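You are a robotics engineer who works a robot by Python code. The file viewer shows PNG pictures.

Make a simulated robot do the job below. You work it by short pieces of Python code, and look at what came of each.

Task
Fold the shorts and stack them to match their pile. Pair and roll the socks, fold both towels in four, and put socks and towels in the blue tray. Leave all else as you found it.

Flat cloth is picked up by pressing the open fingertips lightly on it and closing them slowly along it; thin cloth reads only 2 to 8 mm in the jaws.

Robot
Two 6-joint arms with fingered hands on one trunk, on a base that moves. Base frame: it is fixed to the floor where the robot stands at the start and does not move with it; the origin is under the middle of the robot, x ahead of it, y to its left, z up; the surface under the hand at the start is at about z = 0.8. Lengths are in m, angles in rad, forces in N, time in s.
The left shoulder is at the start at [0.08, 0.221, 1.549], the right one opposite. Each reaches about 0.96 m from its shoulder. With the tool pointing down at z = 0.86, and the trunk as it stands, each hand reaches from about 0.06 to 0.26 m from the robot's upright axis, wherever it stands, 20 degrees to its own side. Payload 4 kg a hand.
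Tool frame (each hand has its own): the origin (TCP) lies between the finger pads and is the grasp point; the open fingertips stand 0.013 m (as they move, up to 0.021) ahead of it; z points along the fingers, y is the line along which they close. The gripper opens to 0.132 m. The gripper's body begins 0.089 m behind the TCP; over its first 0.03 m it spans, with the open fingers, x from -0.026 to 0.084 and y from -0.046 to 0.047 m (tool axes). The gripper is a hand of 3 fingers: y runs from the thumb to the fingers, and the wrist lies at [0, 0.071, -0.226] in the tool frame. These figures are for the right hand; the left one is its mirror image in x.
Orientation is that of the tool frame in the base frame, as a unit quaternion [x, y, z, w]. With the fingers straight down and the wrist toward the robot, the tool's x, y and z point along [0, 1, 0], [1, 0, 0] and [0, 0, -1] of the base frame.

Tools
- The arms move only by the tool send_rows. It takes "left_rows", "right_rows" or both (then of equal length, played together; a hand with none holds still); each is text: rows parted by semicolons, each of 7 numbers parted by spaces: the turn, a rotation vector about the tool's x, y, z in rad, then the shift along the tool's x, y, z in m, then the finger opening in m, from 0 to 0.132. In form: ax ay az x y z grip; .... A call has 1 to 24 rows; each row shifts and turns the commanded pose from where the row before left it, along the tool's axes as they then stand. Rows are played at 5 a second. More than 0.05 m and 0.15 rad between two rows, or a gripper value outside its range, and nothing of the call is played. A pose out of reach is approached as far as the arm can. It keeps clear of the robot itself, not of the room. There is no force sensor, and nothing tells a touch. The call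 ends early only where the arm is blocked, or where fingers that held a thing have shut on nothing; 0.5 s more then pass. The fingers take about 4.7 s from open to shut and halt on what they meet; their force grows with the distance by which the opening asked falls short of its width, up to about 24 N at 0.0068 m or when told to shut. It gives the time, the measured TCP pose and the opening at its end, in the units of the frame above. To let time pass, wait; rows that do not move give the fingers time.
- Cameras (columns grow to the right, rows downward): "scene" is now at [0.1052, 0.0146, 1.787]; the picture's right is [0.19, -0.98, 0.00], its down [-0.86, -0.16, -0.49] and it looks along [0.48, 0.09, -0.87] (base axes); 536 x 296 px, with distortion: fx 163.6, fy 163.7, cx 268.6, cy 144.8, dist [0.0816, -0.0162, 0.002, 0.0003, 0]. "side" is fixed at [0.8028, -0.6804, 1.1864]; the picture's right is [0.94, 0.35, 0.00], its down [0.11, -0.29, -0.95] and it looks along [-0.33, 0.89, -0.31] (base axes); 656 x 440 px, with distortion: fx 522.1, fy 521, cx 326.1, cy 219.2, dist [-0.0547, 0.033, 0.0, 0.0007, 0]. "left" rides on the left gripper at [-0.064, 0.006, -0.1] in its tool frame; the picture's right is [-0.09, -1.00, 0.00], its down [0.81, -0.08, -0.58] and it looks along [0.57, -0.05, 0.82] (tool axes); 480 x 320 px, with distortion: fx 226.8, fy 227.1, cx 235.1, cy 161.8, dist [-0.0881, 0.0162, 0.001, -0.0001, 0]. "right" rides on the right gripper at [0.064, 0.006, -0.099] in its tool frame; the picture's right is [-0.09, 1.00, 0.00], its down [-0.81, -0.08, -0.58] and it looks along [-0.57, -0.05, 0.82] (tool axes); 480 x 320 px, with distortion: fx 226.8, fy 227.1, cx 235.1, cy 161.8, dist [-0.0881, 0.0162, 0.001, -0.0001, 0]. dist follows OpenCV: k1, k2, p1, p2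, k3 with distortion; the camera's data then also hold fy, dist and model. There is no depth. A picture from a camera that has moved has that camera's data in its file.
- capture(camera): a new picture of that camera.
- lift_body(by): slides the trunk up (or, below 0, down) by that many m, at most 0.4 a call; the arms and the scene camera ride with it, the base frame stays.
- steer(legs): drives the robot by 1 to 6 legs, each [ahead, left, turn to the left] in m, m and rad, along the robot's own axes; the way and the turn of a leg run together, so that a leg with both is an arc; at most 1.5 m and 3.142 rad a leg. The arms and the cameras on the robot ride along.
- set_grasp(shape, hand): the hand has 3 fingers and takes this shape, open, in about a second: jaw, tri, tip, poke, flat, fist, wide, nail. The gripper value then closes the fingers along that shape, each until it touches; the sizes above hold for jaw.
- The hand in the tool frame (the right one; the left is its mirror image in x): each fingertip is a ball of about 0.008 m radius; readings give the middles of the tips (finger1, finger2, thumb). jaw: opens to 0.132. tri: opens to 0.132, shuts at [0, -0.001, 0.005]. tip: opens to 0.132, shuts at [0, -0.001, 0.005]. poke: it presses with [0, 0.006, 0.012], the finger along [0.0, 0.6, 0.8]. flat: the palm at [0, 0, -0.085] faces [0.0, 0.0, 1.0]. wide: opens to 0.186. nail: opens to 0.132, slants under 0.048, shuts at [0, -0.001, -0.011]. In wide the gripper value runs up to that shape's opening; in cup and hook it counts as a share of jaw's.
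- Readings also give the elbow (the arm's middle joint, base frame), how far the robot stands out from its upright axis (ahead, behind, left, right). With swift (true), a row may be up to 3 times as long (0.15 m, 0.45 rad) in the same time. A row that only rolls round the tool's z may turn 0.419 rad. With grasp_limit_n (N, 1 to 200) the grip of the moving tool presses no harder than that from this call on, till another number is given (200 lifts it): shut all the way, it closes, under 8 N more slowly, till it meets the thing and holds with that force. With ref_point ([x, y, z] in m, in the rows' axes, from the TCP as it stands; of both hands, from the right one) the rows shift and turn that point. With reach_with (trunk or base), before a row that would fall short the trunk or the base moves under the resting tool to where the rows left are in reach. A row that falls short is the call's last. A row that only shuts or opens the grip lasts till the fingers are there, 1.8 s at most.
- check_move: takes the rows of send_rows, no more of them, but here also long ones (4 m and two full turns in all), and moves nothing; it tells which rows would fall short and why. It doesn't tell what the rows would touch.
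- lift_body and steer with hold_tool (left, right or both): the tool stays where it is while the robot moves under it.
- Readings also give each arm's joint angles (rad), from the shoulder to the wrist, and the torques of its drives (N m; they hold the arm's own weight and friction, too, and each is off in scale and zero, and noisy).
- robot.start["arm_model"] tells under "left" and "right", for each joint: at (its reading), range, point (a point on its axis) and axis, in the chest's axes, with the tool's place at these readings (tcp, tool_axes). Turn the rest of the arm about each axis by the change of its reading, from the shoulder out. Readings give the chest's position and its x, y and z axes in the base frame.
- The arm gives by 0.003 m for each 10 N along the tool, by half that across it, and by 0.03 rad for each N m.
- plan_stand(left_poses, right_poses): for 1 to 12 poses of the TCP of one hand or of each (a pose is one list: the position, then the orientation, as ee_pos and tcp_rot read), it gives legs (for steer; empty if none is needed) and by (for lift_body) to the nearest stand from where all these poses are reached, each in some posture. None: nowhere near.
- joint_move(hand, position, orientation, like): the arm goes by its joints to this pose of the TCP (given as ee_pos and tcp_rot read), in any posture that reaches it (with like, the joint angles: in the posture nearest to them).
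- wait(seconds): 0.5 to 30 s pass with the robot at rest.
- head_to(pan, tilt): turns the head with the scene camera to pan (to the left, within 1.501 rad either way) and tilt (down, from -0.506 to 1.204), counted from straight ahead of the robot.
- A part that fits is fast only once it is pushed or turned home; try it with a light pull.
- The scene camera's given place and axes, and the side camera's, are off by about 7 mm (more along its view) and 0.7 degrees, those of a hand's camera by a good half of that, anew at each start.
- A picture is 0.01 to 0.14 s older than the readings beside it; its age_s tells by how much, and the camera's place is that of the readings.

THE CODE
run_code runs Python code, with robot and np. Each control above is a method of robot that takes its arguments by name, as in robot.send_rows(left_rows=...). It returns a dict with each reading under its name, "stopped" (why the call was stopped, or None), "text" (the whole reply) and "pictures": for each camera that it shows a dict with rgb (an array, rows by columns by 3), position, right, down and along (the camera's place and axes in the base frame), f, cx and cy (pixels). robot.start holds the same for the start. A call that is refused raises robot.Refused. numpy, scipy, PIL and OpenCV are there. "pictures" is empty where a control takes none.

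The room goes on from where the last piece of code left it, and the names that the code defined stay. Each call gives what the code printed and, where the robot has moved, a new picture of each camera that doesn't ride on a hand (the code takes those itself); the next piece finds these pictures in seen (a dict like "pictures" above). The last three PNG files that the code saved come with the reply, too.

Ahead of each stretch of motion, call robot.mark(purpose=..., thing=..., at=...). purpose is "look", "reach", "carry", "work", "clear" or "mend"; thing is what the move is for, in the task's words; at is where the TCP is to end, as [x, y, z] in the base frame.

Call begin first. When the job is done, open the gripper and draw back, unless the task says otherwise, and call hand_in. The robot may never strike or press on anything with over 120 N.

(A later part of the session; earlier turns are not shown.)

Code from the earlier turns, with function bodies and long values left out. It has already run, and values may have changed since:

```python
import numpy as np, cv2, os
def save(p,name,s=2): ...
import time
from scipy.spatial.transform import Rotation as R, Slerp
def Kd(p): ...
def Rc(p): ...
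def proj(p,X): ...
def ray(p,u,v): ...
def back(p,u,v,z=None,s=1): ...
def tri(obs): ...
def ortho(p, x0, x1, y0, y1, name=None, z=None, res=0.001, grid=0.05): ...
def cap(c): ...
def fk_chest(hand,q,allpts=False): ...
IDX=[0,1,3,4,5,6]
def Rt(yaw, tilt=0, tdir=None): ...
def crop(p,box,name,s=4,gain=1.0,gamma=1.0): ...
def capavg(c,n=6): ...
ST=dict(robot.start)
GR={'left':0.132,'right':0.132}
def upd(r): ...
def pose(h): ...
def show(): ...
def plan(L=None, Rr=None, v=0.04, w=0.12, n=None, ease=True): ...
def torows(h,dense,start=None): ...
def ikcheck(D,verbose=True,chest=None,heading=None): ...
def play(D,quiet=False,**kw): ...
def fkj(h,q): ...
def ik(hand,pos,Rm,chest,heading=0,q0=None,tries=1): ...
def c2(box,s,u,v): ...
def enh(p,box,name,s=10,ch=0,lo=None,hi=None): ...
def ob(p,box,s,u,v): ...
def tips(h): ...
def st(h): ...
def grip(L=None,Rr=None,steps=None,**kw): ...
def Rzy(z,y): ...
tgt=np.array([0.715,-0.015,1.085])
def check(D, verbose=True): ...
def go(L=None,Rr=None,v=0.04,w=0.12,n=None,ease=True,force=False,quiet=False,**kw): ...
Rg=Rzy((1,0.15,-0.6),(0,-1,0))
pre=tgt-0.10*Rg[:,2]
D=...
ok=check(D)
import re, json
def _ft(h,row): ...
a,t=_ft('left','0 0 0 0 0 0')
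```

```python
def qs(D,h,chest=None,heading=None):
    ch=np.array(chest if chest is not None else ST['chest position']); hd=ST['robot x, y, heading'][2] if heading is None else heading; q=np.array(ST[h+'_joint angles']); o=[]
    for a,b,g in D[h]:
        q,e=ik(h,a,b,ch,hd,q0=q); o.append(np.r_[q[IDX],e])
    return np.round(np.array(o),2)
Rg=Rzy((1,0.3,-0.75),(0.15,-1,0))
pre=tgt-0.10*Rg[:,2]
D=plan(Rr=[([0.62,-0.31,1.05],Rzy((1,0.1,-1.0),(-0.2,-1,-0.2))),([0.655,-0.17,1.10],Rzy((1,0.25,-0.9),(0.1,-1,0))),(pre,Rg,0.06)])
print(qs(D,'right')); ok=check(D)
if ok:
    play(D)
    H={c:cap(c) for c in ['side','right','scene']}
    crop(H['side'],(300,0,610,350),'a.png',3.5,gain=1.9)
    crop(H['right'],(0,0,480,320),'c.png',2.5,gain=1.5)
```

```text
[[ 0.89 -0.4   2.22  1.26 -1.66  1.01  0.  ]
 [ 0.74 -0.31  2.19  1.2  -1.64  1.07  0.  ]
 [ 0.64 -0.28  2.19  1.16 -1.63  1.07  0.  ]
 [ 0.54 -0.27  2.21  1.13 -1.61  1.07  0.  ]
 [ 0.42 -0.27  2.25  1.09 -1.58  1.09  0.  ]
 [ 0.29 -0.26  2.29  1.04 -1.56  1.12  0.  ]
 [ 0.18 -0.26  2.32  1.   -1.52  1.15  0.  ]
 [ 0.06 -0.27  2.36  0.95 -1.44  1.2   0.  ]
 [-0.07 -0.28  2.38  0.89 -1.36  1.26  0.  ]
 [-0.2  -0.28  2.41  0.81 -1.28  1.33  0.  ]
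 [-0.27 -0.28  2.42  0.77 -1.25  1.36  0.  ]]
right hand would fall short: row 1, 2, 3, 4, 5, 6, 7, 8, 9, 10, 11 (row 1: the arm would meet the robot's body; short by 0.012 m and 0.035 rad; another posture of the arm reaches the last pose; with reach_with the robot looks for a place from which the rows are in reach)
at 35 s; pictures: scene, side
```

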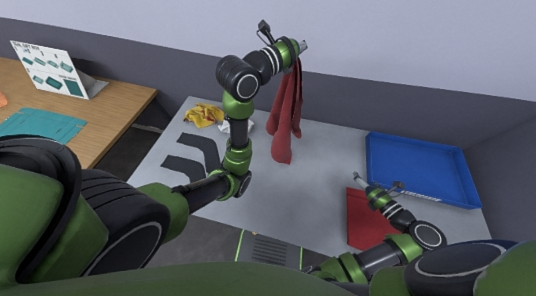

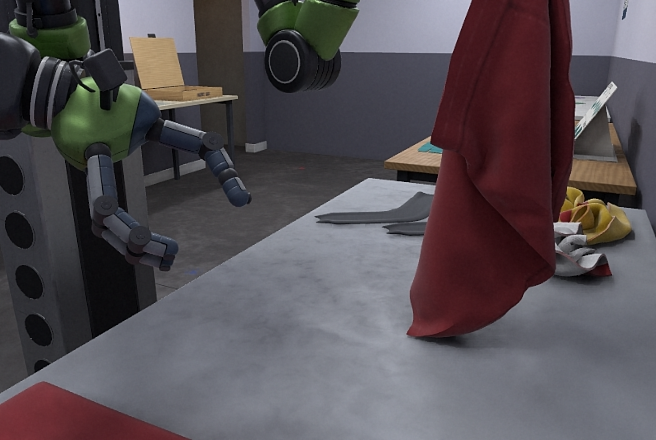

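```python
p,m=pose('right'); print(ST['right_elbow'])
for d in [(0.02,0,0),(0.045,0,0),(0.03,-0.03,0),(0,-0.03,0),(0.03,0,-0.03),(0,0,-0.03),(0.03,0,0.03),(0.04,0.02,0)]:
    D={'right':[(p+d,m,GR['right'])]}
    print(d,qs(D,'right')[0],check(D,False))
for e in [(0.72,-0.33,1.05),(0.70,-0.36,1.03)]:
    D=plan(Rr=[(e,m)]); print(qs(D,'right')[-1]); check(D)
```

```text
[0.179, -0.1139, 1.134]
(0.02, 0, 0) [ 0.9  -0.41  2.21  1.28 -1.63  1.01  0.  ] False
(0.045, 0, 0) [ 0.82 -0.36  2.18  1.26 -1.56  1.05  0.  ] False
(0.03, -0.03, 0) [ 0.94 -0.32  2.15  1.29 -1.67  1.02  0.  ] True
(0, -0.03, 0) [ 1.05 -0.37  2.18  1.31 -1.76  0.99  0.  ] True
(0.03, 0, -0.03) [ 0.87 -0.4   2.12  1.27 -1.57  0.94  0.  ] False
(0, 0, -0.03) [ 0.98 -0.45  2.15  1.28 -1.67  0.89  0.  ] True
(0.03, 0, 0.03) [ 0.87 -0.38  2.28  1.28 -1.62  1.12  0.  ] True
(0.04, 0.02, 0) [ 0.78 -0.41  2.21  1.25 -1.51  1.05  0.  ] False
[ 0.54 -0.12  1.98  1.17 -1.32  1.19  0.  ]
right hand would fall short: row 1, 2, 3, 4, 5, 6 (row 1: the arm would meet the robot's body; short by 0.01 m and 0.0 rad; another posture of the arm reaches the last pose; with reach_with the robot looks for a place from which the rows are in reach)
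[ 0.65 -0.13  1.93  1.22 -1.4   1.09  0.  ]
check ok
at 35 s; pictures: scene, side
```

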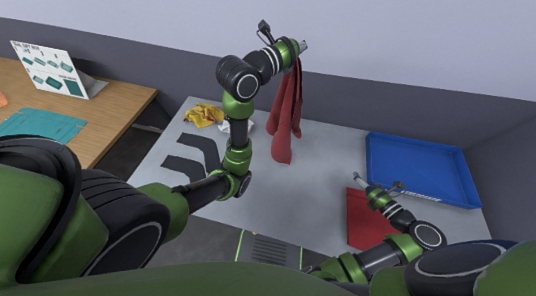

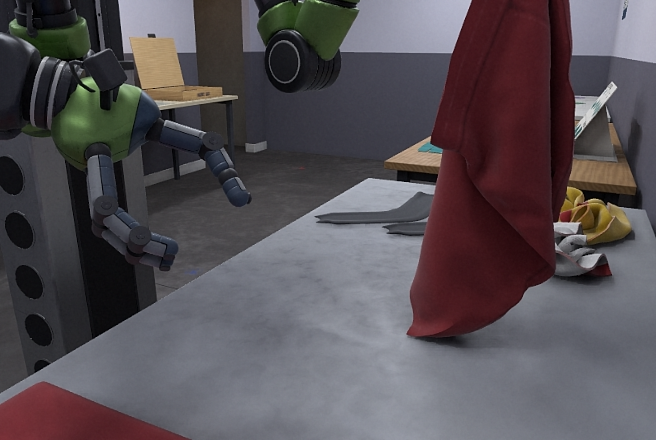

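```python
D=plan(Rr=[([0.64,-0.365,1.05],Rzy((1,0.05,-0.95),(-0.25,-1,-0.3))),([0.68,-0.27,1.07],Rzy((1,0.15,-1.0),(-0.1,-1,-0.1))),([0.66,-0.14,1.11],Rzy((1,0.25,-0.9),(0.1,-1,0))),(pre,Rg,0.06)])
print(qs(D,'right')[:,:2].T); ok=check(D)
if ok:
    play(D)
    H={c:cap(c) for c in ['side','right','scene']}
    crop(H['side'],(300,0,610,350),'a.png',3.5,gain=1.9)
    crop(H['right'],(0,0,480,320),'c.png',2.5,gain=1.5)
```

```text
[[ 0.93  0.84  0.77  0.65  0.51  0.41  0.31  0.2   0.07 -0.06 -0.2  -0.27]
 [-0.36 -0.24 -0.17 -0.15 -0.15 -0.18 -0.21 -0.23 -0.25 -0.27 -0.28 -0.28]]
check ok
right err [-0.0005 -0.0001 -0.0003] rot 0.002
left [0.7598 0.0219 1.4182] z [ 0.85 -0.23 -0.47] y [-0.14  0.77 -0.63] open 0.004 q [-0.29  0.43  0.    2.44  0.46 -1.28  2.35]
right [ 0.6367 -0.0384  1.143 ] z [ 0.78  0.24 -0.58] y [ 0.24 -0.97 -0.07] open 0.0596 q [-0.27 -0.3   0.    2.43  0.77 -1.24  1.36]
base [0.1684, -0.0006, -0.002] chest [0.1715, -0.0006, 1.4886] t 37.9 stopped None
at 38 s; pictures: scene, side, a.png, c.png
```

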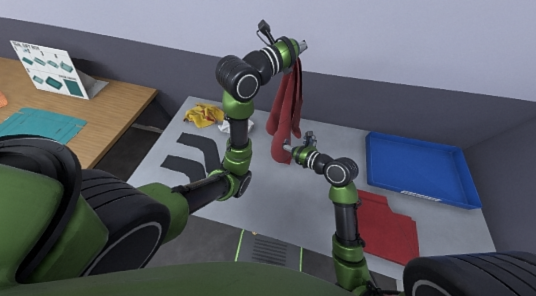

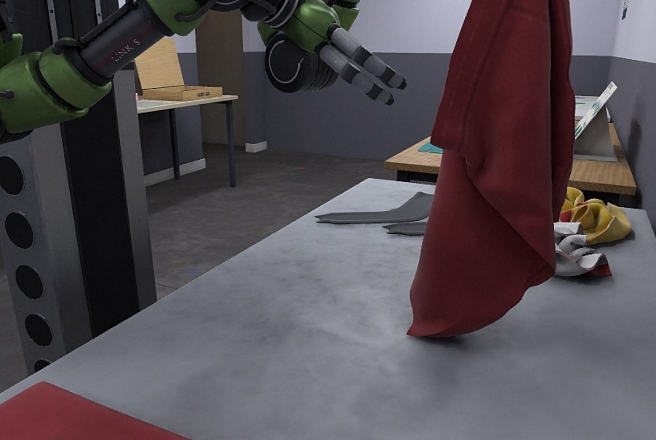

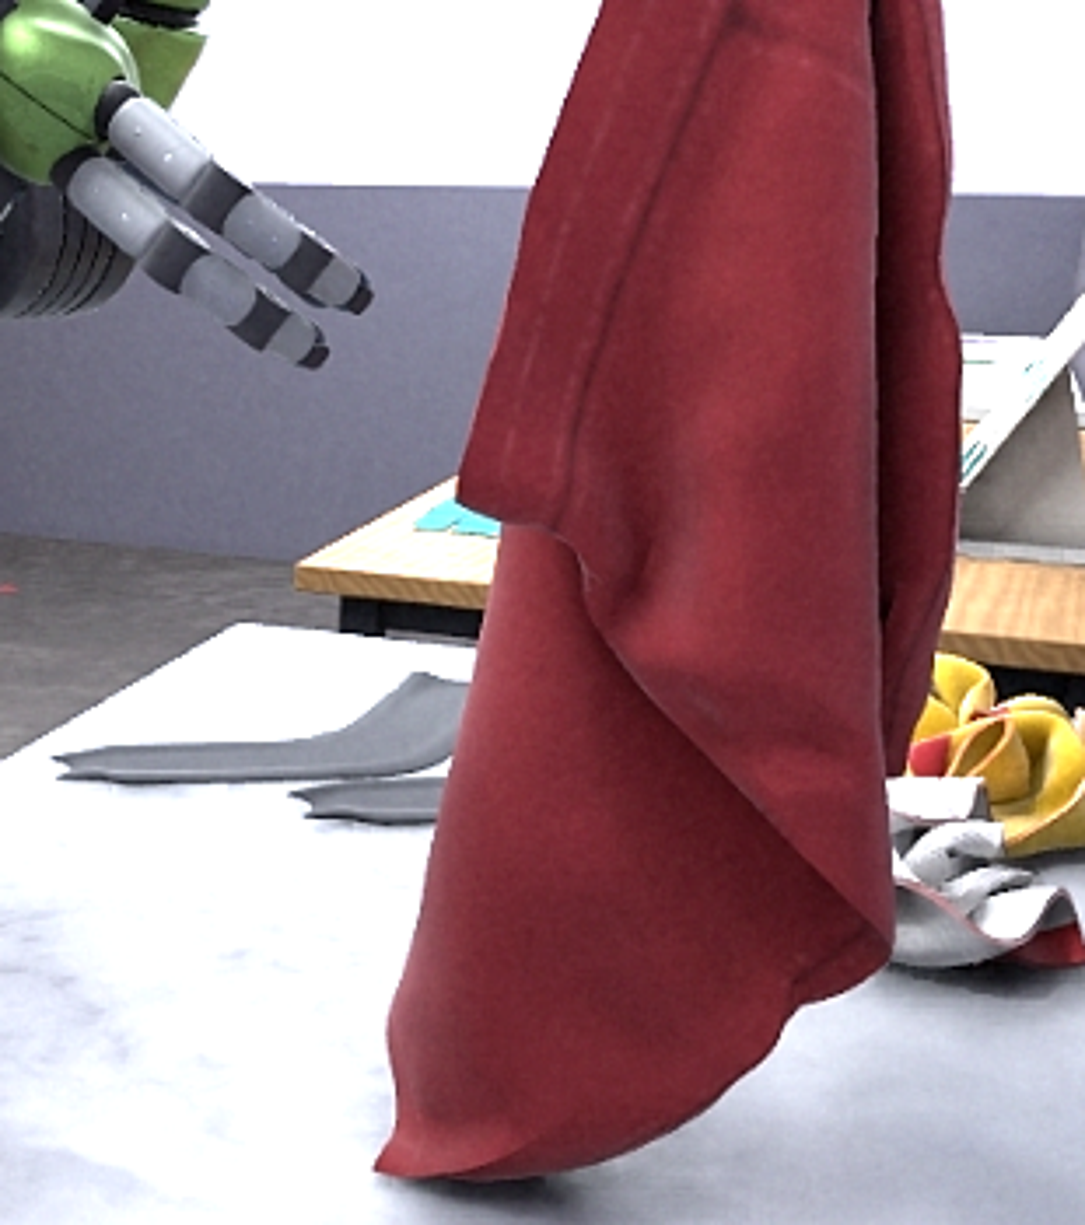

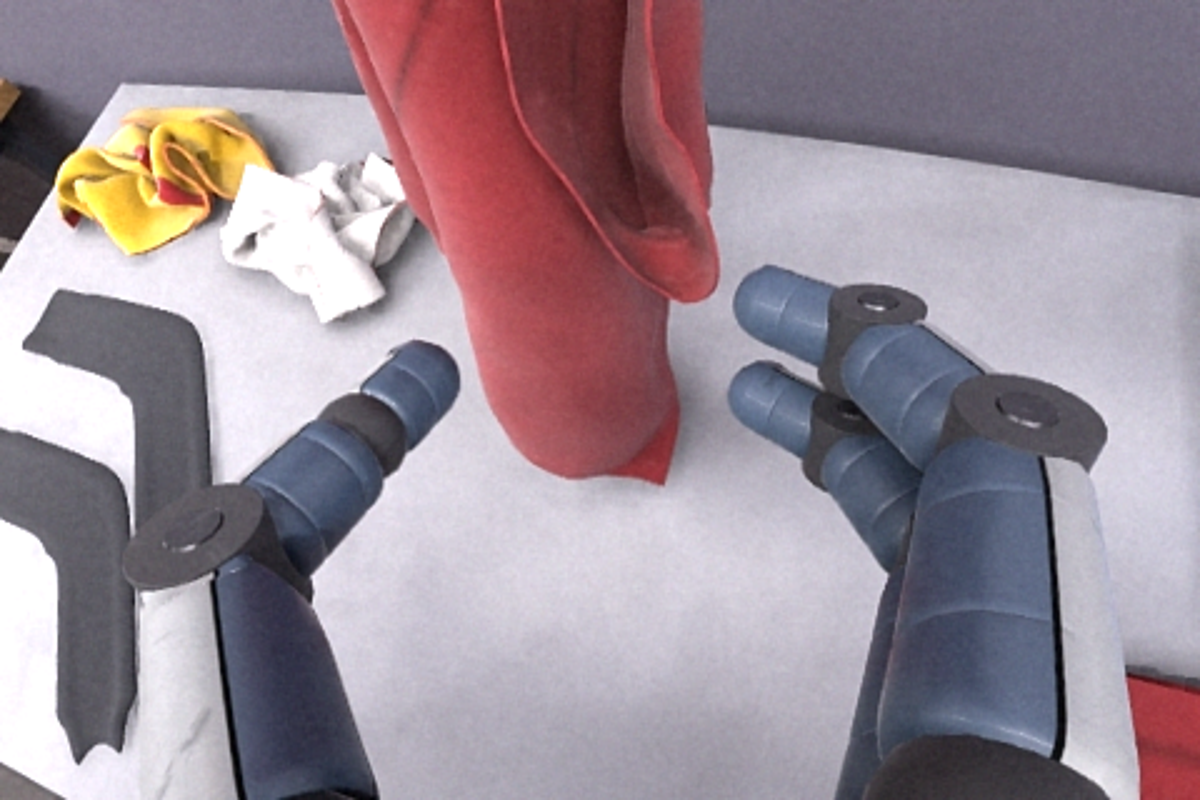

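```python
print((proj(H['side'],tips('right'))-[300,0]+.5)*3.5)
print((proj(H['right'],tips('right'))+.5)*2.5)
X,e=tri([ob(H['side'],(300,0),3.5,457,500),(H['right'],695,301,2.5)]); print(X,e)
X2,e=tri([ob(H['side'],(300,0),3.5,560,528),(H['right'],660,232,2.5)]); print(X2,e)
# waist edges 3 cm higher
for uv in [(590,220),(705,200),(525,130),(665,110)]:
    r_=ray(H['right'],uv[0]/2.5,uv[1]/2.5); 
    for x in [0.706]:
        print(uv,np.round(H['right']['position']+r_*(x-H['right']['position'][0])/r_[0],3))
```

```text
[[323.09274258 291.81765932]
 [280.19195695 350.09400341]
 [301.44891119 287.89918838]]
[[773.40802238 301.50352174]
 [769.16540645 395.85882566]
 [418.08030338 381.26770605]]
[ 0.69831862 -0.05313675  1.07513601] [0.0037, 0.0037]
[ 0.73253487 -0.03568674  1.06456578] [0.0032, 0.0032]
(590, 220) [ 0.706 -0.018  1.1  ]
(705, 200) [ 0.706 -0.055  1.114]
(525, 130) [ 0.706 -0.006  1.138]
(665, 110) [ 0.706 -0.044  1.147]
at 38 s; pictures: none, as the robot has not moved
```

```python
Rg=Rzy((1,0.2,-0.6),(0.2,-1,0))
T2=np.array([0.712,-0.041,1.085])
go(Rr=[(T2-0.04*Rg[:,2],Rg),(T2,Rg)],v=0.025)
H={c:cap(c) for c in ['side','right']}
crop(H['side'],(300,0,610,250),'a.png',3.5,gain=1.9)
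crop(H['right'],(0,0,480,320),'c.png',2.5,gain=1.5)
```

```text
right rows 5 bad [] margin 0.18 (3, 0) maxstep 0.08 end q [-0.25 -0.2   0.    2.13  0.78 -1.03  1.14]
check ok
right err [-0.0003  0.      0.0005] rot 0.004
left [0.7593 0.0219 1.4185] z [ 0.85 -0.23 -0.47] y [-0.14  0.77 -0.63] open 0.004 q [-0.29  0.43  0.    2.44  0.46 -1.28  2.35]
right [ 0.7117 -0.041   1.0855] z [ 0.84  0.17 -0.51] y [ 0.2  -0.98  0.  ] open 0.0596 q [-0.25 -0.2   0.    2.14  0.78 -1.04  1.14]
base [0.1684, -0.0006, -0.002] chest [0.1715, -0.0005, 1.4886] t 40.1 stopped None
at 40 s; pictures: scene, side, a.png, c.png
```

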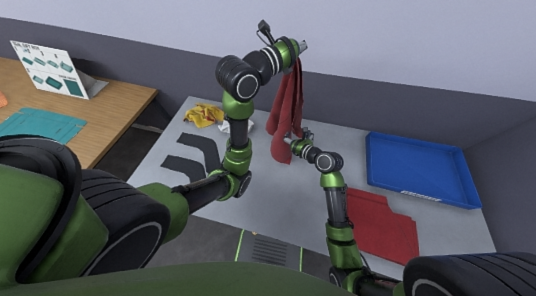

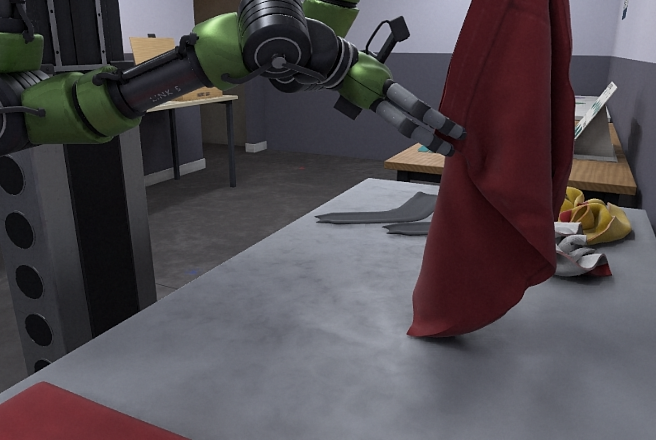

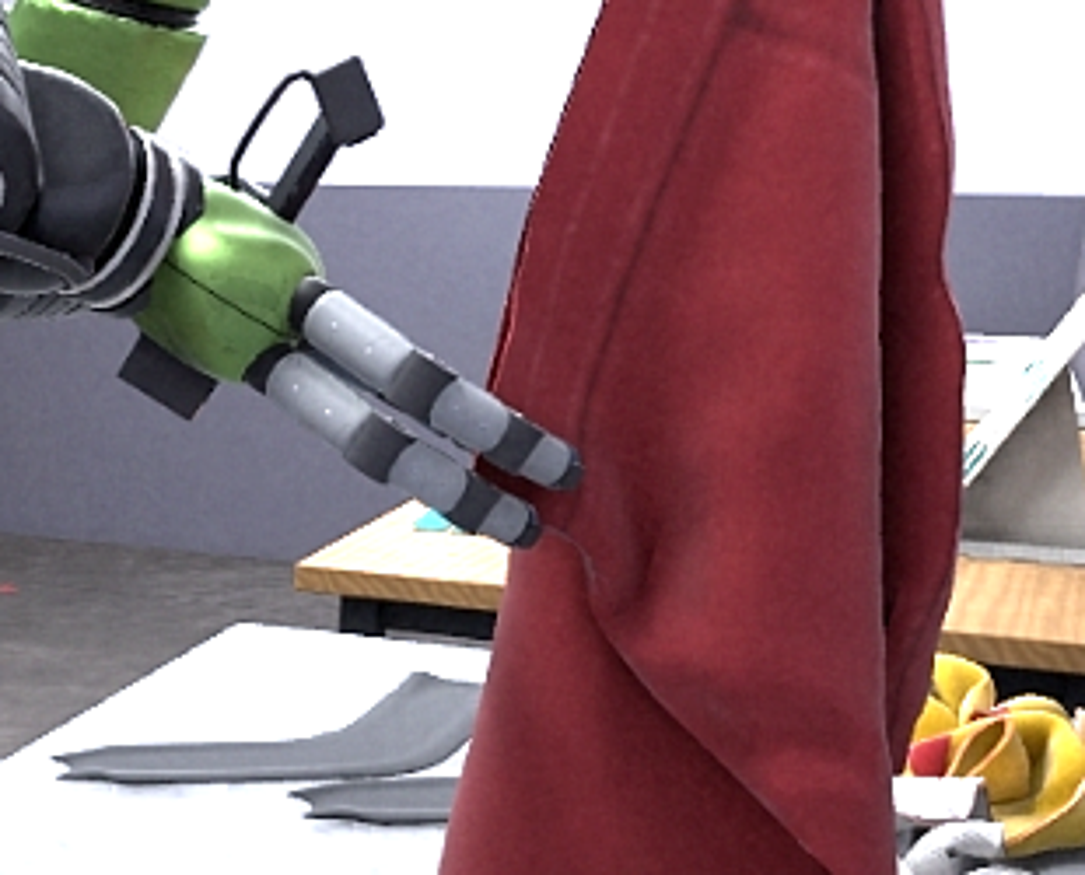

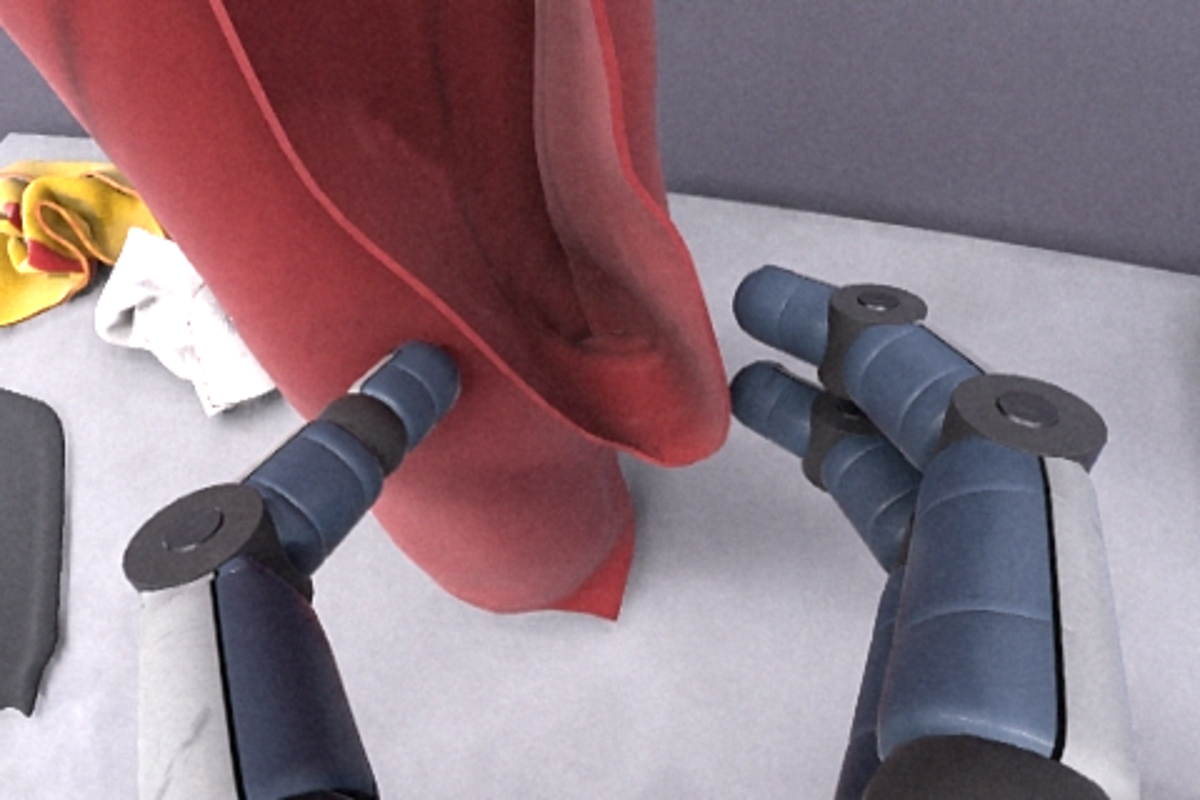

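```python
go(Rr=[(T2+[-0.003,-0.003,0.012],None,0.04)],n=3,quiet=True)
grip(Rr=[0.015,0.0]); show(); st('right')
H={c:cap(c) for c in ['side','right']}
crop(H['side'],(300,0,610,250),'a.png',3.5,gain=1.9)
crop(H['right'],(0,0,480,320),'c.png',2.5,gain=1.5)
```

```text
check ok
left [0.7597 0.022  1.4182] z [ 0.85 -0.23 -0.47] y [-0.14  0.77 -0.63] open 0.004 q [-0.29  0.43  0.    2.44  0.46 -1.28  2.35]
right [ 0.7096 -0.0437  1.0967] z [ 0.84  0.17 -0.51] y [ 0.2  -0.98  0.  ] open 0.0136 q [-0.24 -0.2   0.    2.17  0.78 -1.07  1.16]
base [0.1684, -0.0006, -0.002] chest [0.1717, -0.0004, 1.4886] t 44.1 stopped None
right tips [[0.0119, 0.0084, 0.0016], [-0.0125, 0.0087, 0.0022], [0.0, -0.0047, -0.001]] open 0.0136 tau [0.16, 4.72, -0.38, 10.5, 0.83, 0.84, 0.07]
[[ 0.7185 -0.0504  1.1062]
 [ 0.7069 -0.0531  1.0848]
 [ 0.7078 -0.0393  1.0972]]
at 44 s; pictures: scene, side, a.png, c.png
```

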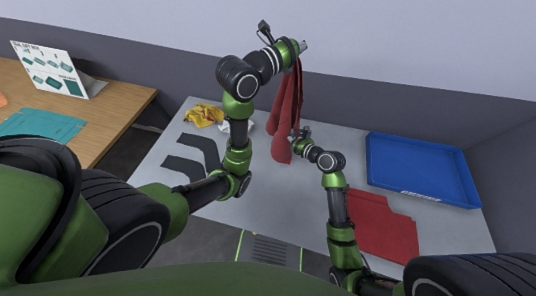

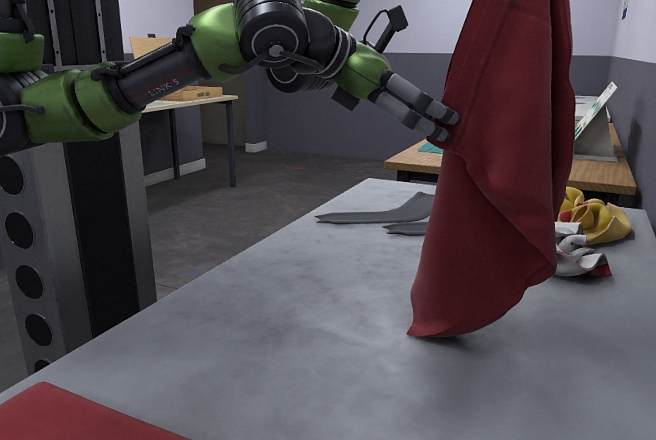

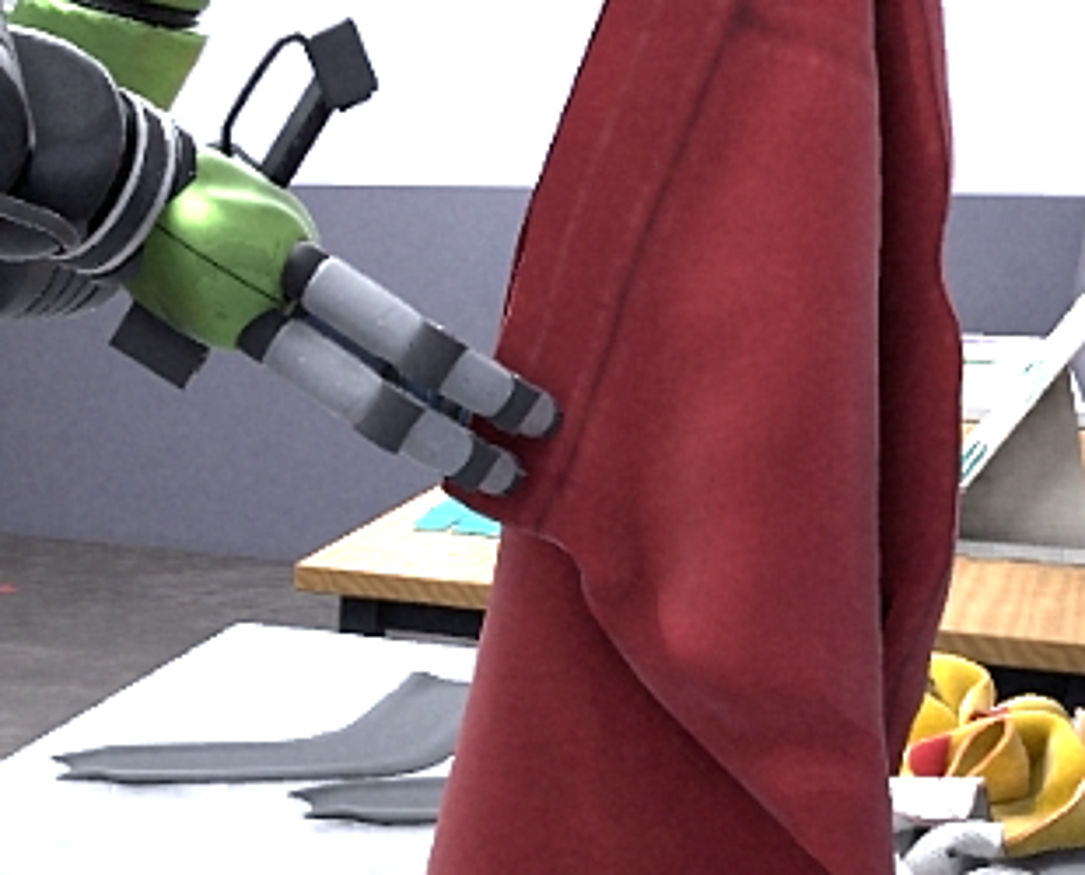

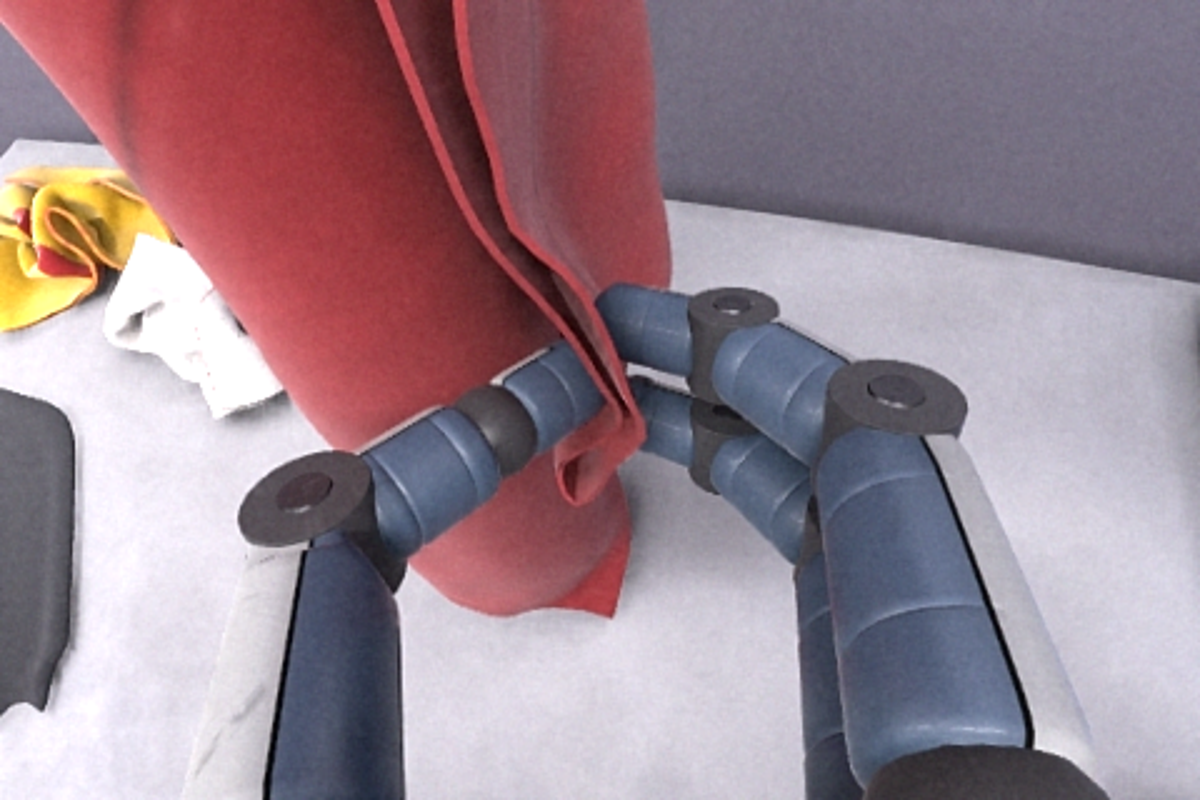

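```python
ch=np.array(ST['chest position'])
def tryq(h,p,Rm,dz=0,base=None,q0=None):
    c=ch+[0,0,dz] if base is None else np.array([base[0]+0.003,base[1],ch[2]+dz]); hd=0 if base is None else base[2]
    q,e=ik(h,p,Rm,c,hd,q0=q0,tries=6); return np.round(q[IDX],2), round(e,3)
for dz in [0,0.06]:
  for x,z,tl in [(0.88,1.33,60),(0.65,1.02,50),(0.42,0.82,35),(0.42,0.82,20),(0.46,0.82,35)]:
    print(dz,x,z,tl,'L',tryq('left',[x,0.098,z],Rt(145,tl,0),dz),'R',tryq('right',[x,-0.238,z],Rt(-30,tl,0),dz))
```

```text
0 0.88 1.33 60 L (array([-0.19,  0.37,  2.08,  0.25, -0.82,  2.46]), 0.0) R (array([ 0.11,  0.68,  1.94,  0.46, -2.01,  0.58]), 0.048)
0 0.65 1.02 50 L (array([-0.4 , -0.47,  2.1 , -0.12, -0.15,  2.81]), 0.0) R (array([ 0.19, -0.25,  2.21,  0.37, -1.77,  0.3 ]), 0.0)
0 0.42 0.82 35 L (array([-1.63, -0.66,  1.73,  1.72,  1.12,  1.63]), 0.0) R (array([ 0.5 , -0.69,  1.97,  0.28, -1.46, -0.14]), 0.0)
0 0.42 0.82 20 L (array([-1.11, -0.7 ,  1.88, -1.12, -0.6 , -1.94]), 0.0) R (array([ 0.32, -0.56,  1.95,  0.23, -1.75,  0.14]), 0.0)
0 0.46 0.82 35 L (array([-1.16, -0.64,  1.72,  1.52,  0.71,  1.59]), 0.0) R (array([ 0.37, -0.6 ,  1.93,  0.3 , -1.47,  0.  ]), 0.0)
0.06 0.88 1.33 60 L (array([-0.2 ,  0.26,  2.02,  0.3 , -0.66,  2.4 ]), 0.0) R (array([ 0.11,  0.55,  1.92,  0.42, -2.01,  0.51]), 0.013)
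0.06 0.65 1.02 50 L (array([-0.4 , -0.45,  1.91,  1.06,  0.02,  1.62]), 0.0) R (array([ 0.19, -0.28,  2.06,  0.37, -1.6 ,  0.23]), 0.0)
0.06 0.42 0.82 35 L (array([-1.63, -0.56,  1.47,  1.65,  1.1 ,  1.8 ]), 0.0) R (array([ 0.51, -0.62,  1.74,  0.28, -1.32, -0.18]), 0.0)
0.06 0.42 0.82 20 L (array([-1.11, -0.61,  1.64, -1.33, -0.55, -1.69]), 0.0) R (array([ 0.32, -0.51,  1.74,  0.22, -1.6 ,  0.1 ]), 0.0)
0.06 0.46 0.82 35 L (array([-1.16, -0.54,  1.46,  1.34,  0.73,  1.82]), 0.0) R (array([ 0.37, -0.53,  1.71,  0.31, -1.33, -0.05]), 0.0)
at 44 s; pictures: none, as the robot has not moved
```

```python
pl,ml=pose('left'); pr,mr=pose('right')
yc=-0.07; hw=0.168
KL=[];KR=[]
c0=(pl+pr)/2; d0=(pl-pr); c1=np.array([0.93,yc,1.33])
a0=np.arctan2(d0[2],d0[1])
RL1=Rt(122,68,-5); RR1=Rt(-35,72,0)
sl=Slerp([0,1],R.from_matrix([ml,RL1])); sr=Slerp([0,1],R.from_matrix([mr,RR1]))
for s in [0.33,0.66,1.0]:
    a=a0*(1-s); d=np.array([0.15*(1-s),np.cos(a),np.sin(a)]); d*= (0.32 if s<1 else 2*hw)/np.linalg.norm(d)
    c=c0+(c1-c0)*s
    KL.append((c+d/2,sl(s).as_matrix())); KR.append((c-d/2,sr(s).as_matrix()))
D=plan(L=KL,Rr=KR,v=0.025,w=0.08); ikcheck(D); ok=check(D)
print(np.round([np.linalg.norm(a[0]-b[0]) for a,b in zip(D['left'],D['right'])],3))
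if ok:
    robot.mark(purpose='work',thing='shorts: stretch the waistband between both hands',at=[0.93,yc,1.33])
    play(D); time.sleep(1.5)
    H={c:cap(c) for c in ['side','right','left','scene']}
    crop(H['scene'],(200,20,400,200),'a.png',5,gain=1.4)
    save(H['left'],'b.png',2); save(H['right'],'c.png',2)
```

```text
left rows 17 bad [] margin 0.15 (3, 0) maxstep 0.04 end q [-0.1   0.43  0.    1.9   0.75 -0.84  1.79]
right rows 17 bad [] margin 0.17 (5, 16) maxstep 0.08 end q [ 0.11  0.63  0.    1.85  0.46 -1.84  0.52]
check ok
[0.33  0.327 0.324 0.322 0.321 0.32  0.319 0.319 0.319 0.32  0.32  0.32
 0.322 0.324 0.328 0.333 0.336]
left err [ 0.0005 -0.      0.0008] rot 0.004
right err [-0.0015 -0.0009  0.0004] rot 0.007
left [0.9305 0.098  1.3308] z [ 0.92 -0.08 -0.37] y [-0.16  0.81 -0.56] open 0.004 q [-0.1   0.43  0.    1.92  0.73 -0.84  1.81]
right [ 0.9285 -0.2389  1.3304] z [ 0.95 -0.   -0.3 ] y [ 0.25 -0.58  0.78] open 0.0104 q [ 0.12  0.61  0.    1.89  0.47 -1.85  0.53]
base [0.1684, -0.0006, -0.002] chest [0.1737, -0.0007, 1.4886] t 48.3 stopped None
at 50 s; pictures: scene, side, a.png, b.png, c.png
```

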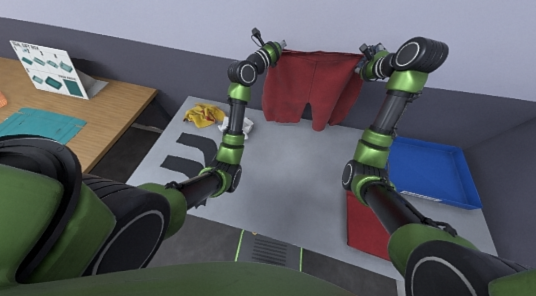

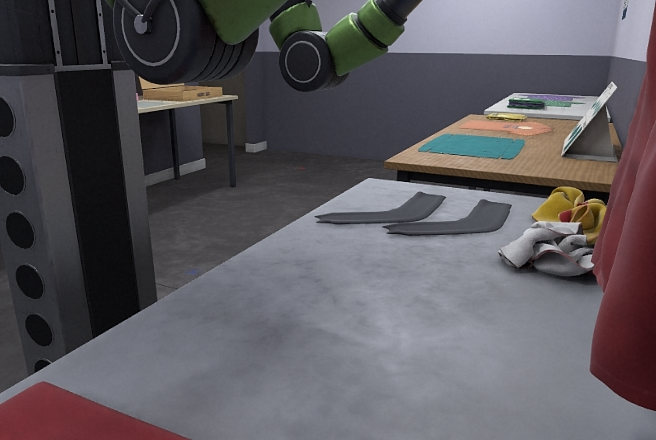

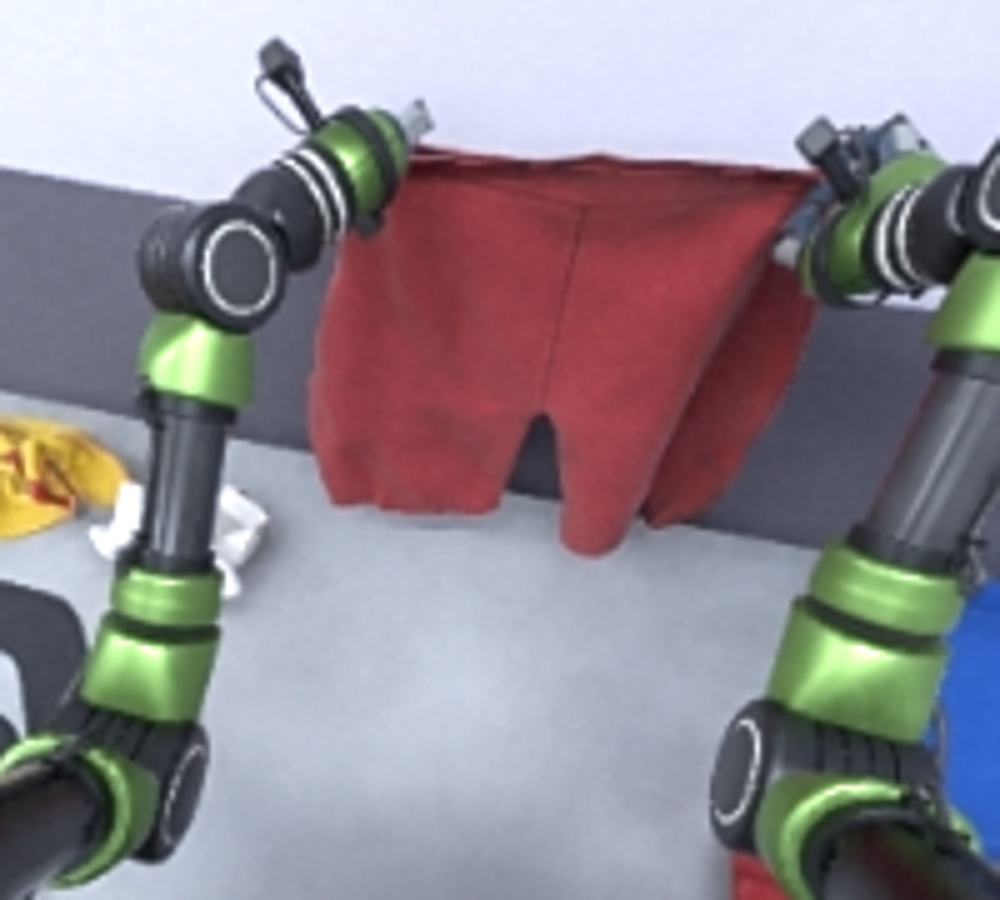

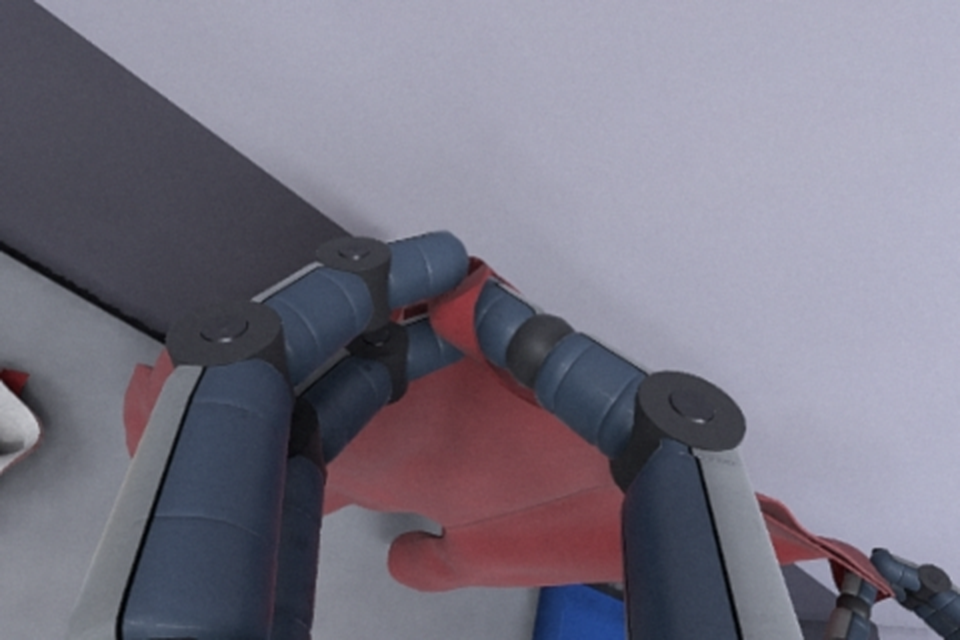

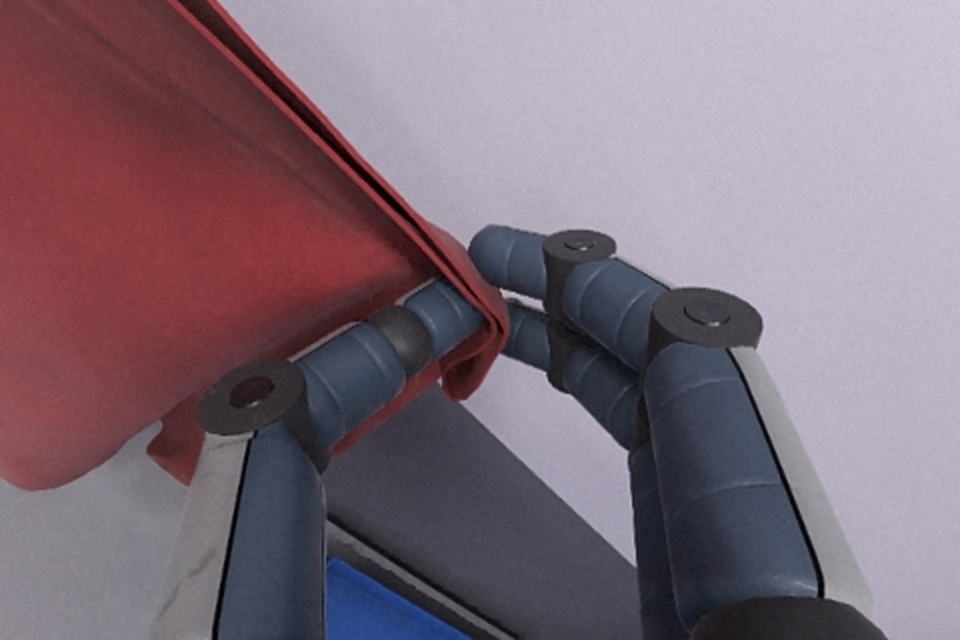

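```python
pts=[(0.92,1.25,64,68),(0.80,1.115,52,56),(0.60,0.925,35,42),(0.49,0.842,27,37),(0.445,0.824,24,35)]
KL=[([x,yc+hw,z],Rt(118,a,-5)) for x,z,a,b in pts]
KR=[([x,yc-hw,z],Rt(-30,b,0)) for x,z,a,b in pts]
D=plan(L=KL,Rr=KR,v=0.036); ikcheck(D); ok=check(D)
print(qs(D,'left')[::3]); print(qs(D,'right')[::3])
```

```text
left rows 22 bad [] margin 0.45 (1, 21) maxstep 0.16 end q [-0.6  -0.7   0.    1.89  0.64 -0.27  1.99]
right rows 22 bad [] margin 0.15 (5, 7) maxstep 0.07 end q [ 0.41 -0.64  0.    1.96  0.29 -1.48 -0.04]
right hand would fall short: row 19, 20, 21, 22 (row 19: the arm would meet the robot's body; short by 0.032 m and 0.017 rad; no clear posture reaches the last pose from here; it does with the base 0.1 m ahead and 0.0 to the left; it does with the tool turned by [-0.209, -0.07, -0.14] rad about the base axes; with reach_with the robot looks for a place from which the rows are in reach)
[[-0.09  0.41  1.89  0.76 -0.83  1.76  0.  ]
 [-0.09  0.28  1.86  0.81 -0.82  1.66  0.  ]
 [-0.11  0.06  1.99  0.77 -0.83  1.7   0.  ]
 [-0.14 -0.14  2.05  0.77 -0.8   1.7   0.  ]
 [-0.18 -0.32  2.05  0.78 -0.72  1.67  0.  ]
 [-0.24 -0.48  2.01  0.82 -0.62  1.65  0.  ]
 [-0.35 -0.6   1.93  0.86 -0.47  1.64  0.  ]
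 [-0.6  -0.7   1.89  0.64 -0.27  1.99  0.  ]]
[[ 0.11  0.59  1.86  0.45 -1.83  0.5   0.  ]
 [ 0.1   0.45  1.84  0.39 -1.8   0.41  0.  ]
 [ 0.12  0.24  1.97  0.39 -1.85  0.41  0.  ]
 [ 0.14  0.04  2.06  0.38 -1.83  0.38  0.  ]
 [ 0.16 -0.17  2.08  0.36 -1.76  0.32  0.  ]
 [ 0.2  -0.35  2.06  0.34 -1.67  0.24  0.  ]
 [ 0.27 -0.51  1.99  0.32 -1.54  0.12  0.  ]
 [ 0.41 -0.64  1.96  0.29 -1.48 -0.04  0.  ]]
at 53 s; pictures: scene, side
```

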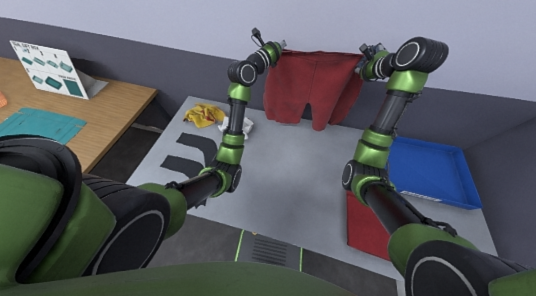

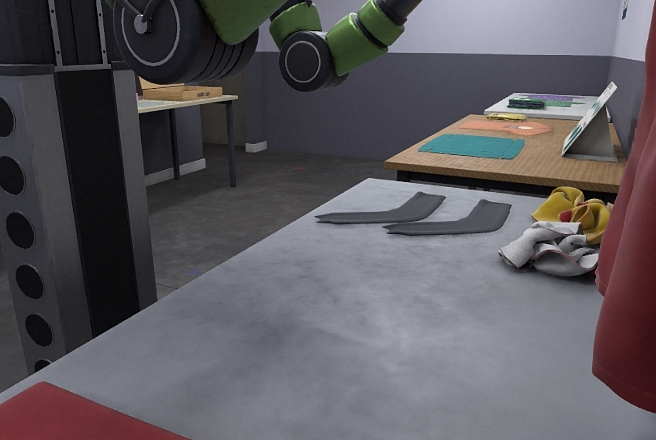

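```python
yaws=[-28,-18,-8,-3,0]; tds=[0,-3,-8,-10,-12]
KR=[([x,yc-hw,z],Rt(yw,b,td)) for (x,z,a,b),yw,td in zip(pts,yaws,tds)]
D=plan(L=KL,Rr=KR,v=0.036); ikcheck(D); ok=check(D)
if ok:
    robot.mark(purpose='work',thing='shorts: lay them flat on the table',at=[0.445,yc,0.824])
    play(D)
    H={c:cap(c) for c in ['side','right','left','scene']}
    ortho(H['scene'],0.25,1.1,-0.55,0.45,'a.png')
    save(H['left'],'b.png',2); save(H['right'],'c.png',2)
```

```text
left rows 22 bad [] margin 0.45 (1, 21) maxstep 0.16 end q [-0.6  -0.7   0.    1.89  0.64 -0.27  1.99]
right rows 22 bad [] margin 0.11 (5, 7) maxstep 0.07 end q [-0.11 -0.64  0.    1.98 -0.1  -1.45  0.17]
check ok
left err [-0.0007  0.0012 -0.0004] rot 0.010
right err [-0.0021 -0.0006  0.0006] rot 0.004
left [0.4443 0.0992 0.8236] z [ 0.41 -0.03 -0.91] y [-0.43  0.88 -0.22] open 0.004 q [-0.62 -0.7   0.    1.88  0.58 -0.24  2.05]
right [ 0.4429 -0.2386  0.8246] z [ 0.56 -0.12 -0.82] y [0.83 0.04 0.56] open 0.0064 q [-0.1  -0.65  0.    1.98 -0.11 -1.45  0.16]
base [0.1684, -0.0006, -0.002] chest [0.1687, 0.0001, 1.4886] t 60.1 stopped None
at 60 s; pictures: scene, side, a.png, b.png, c.png
```

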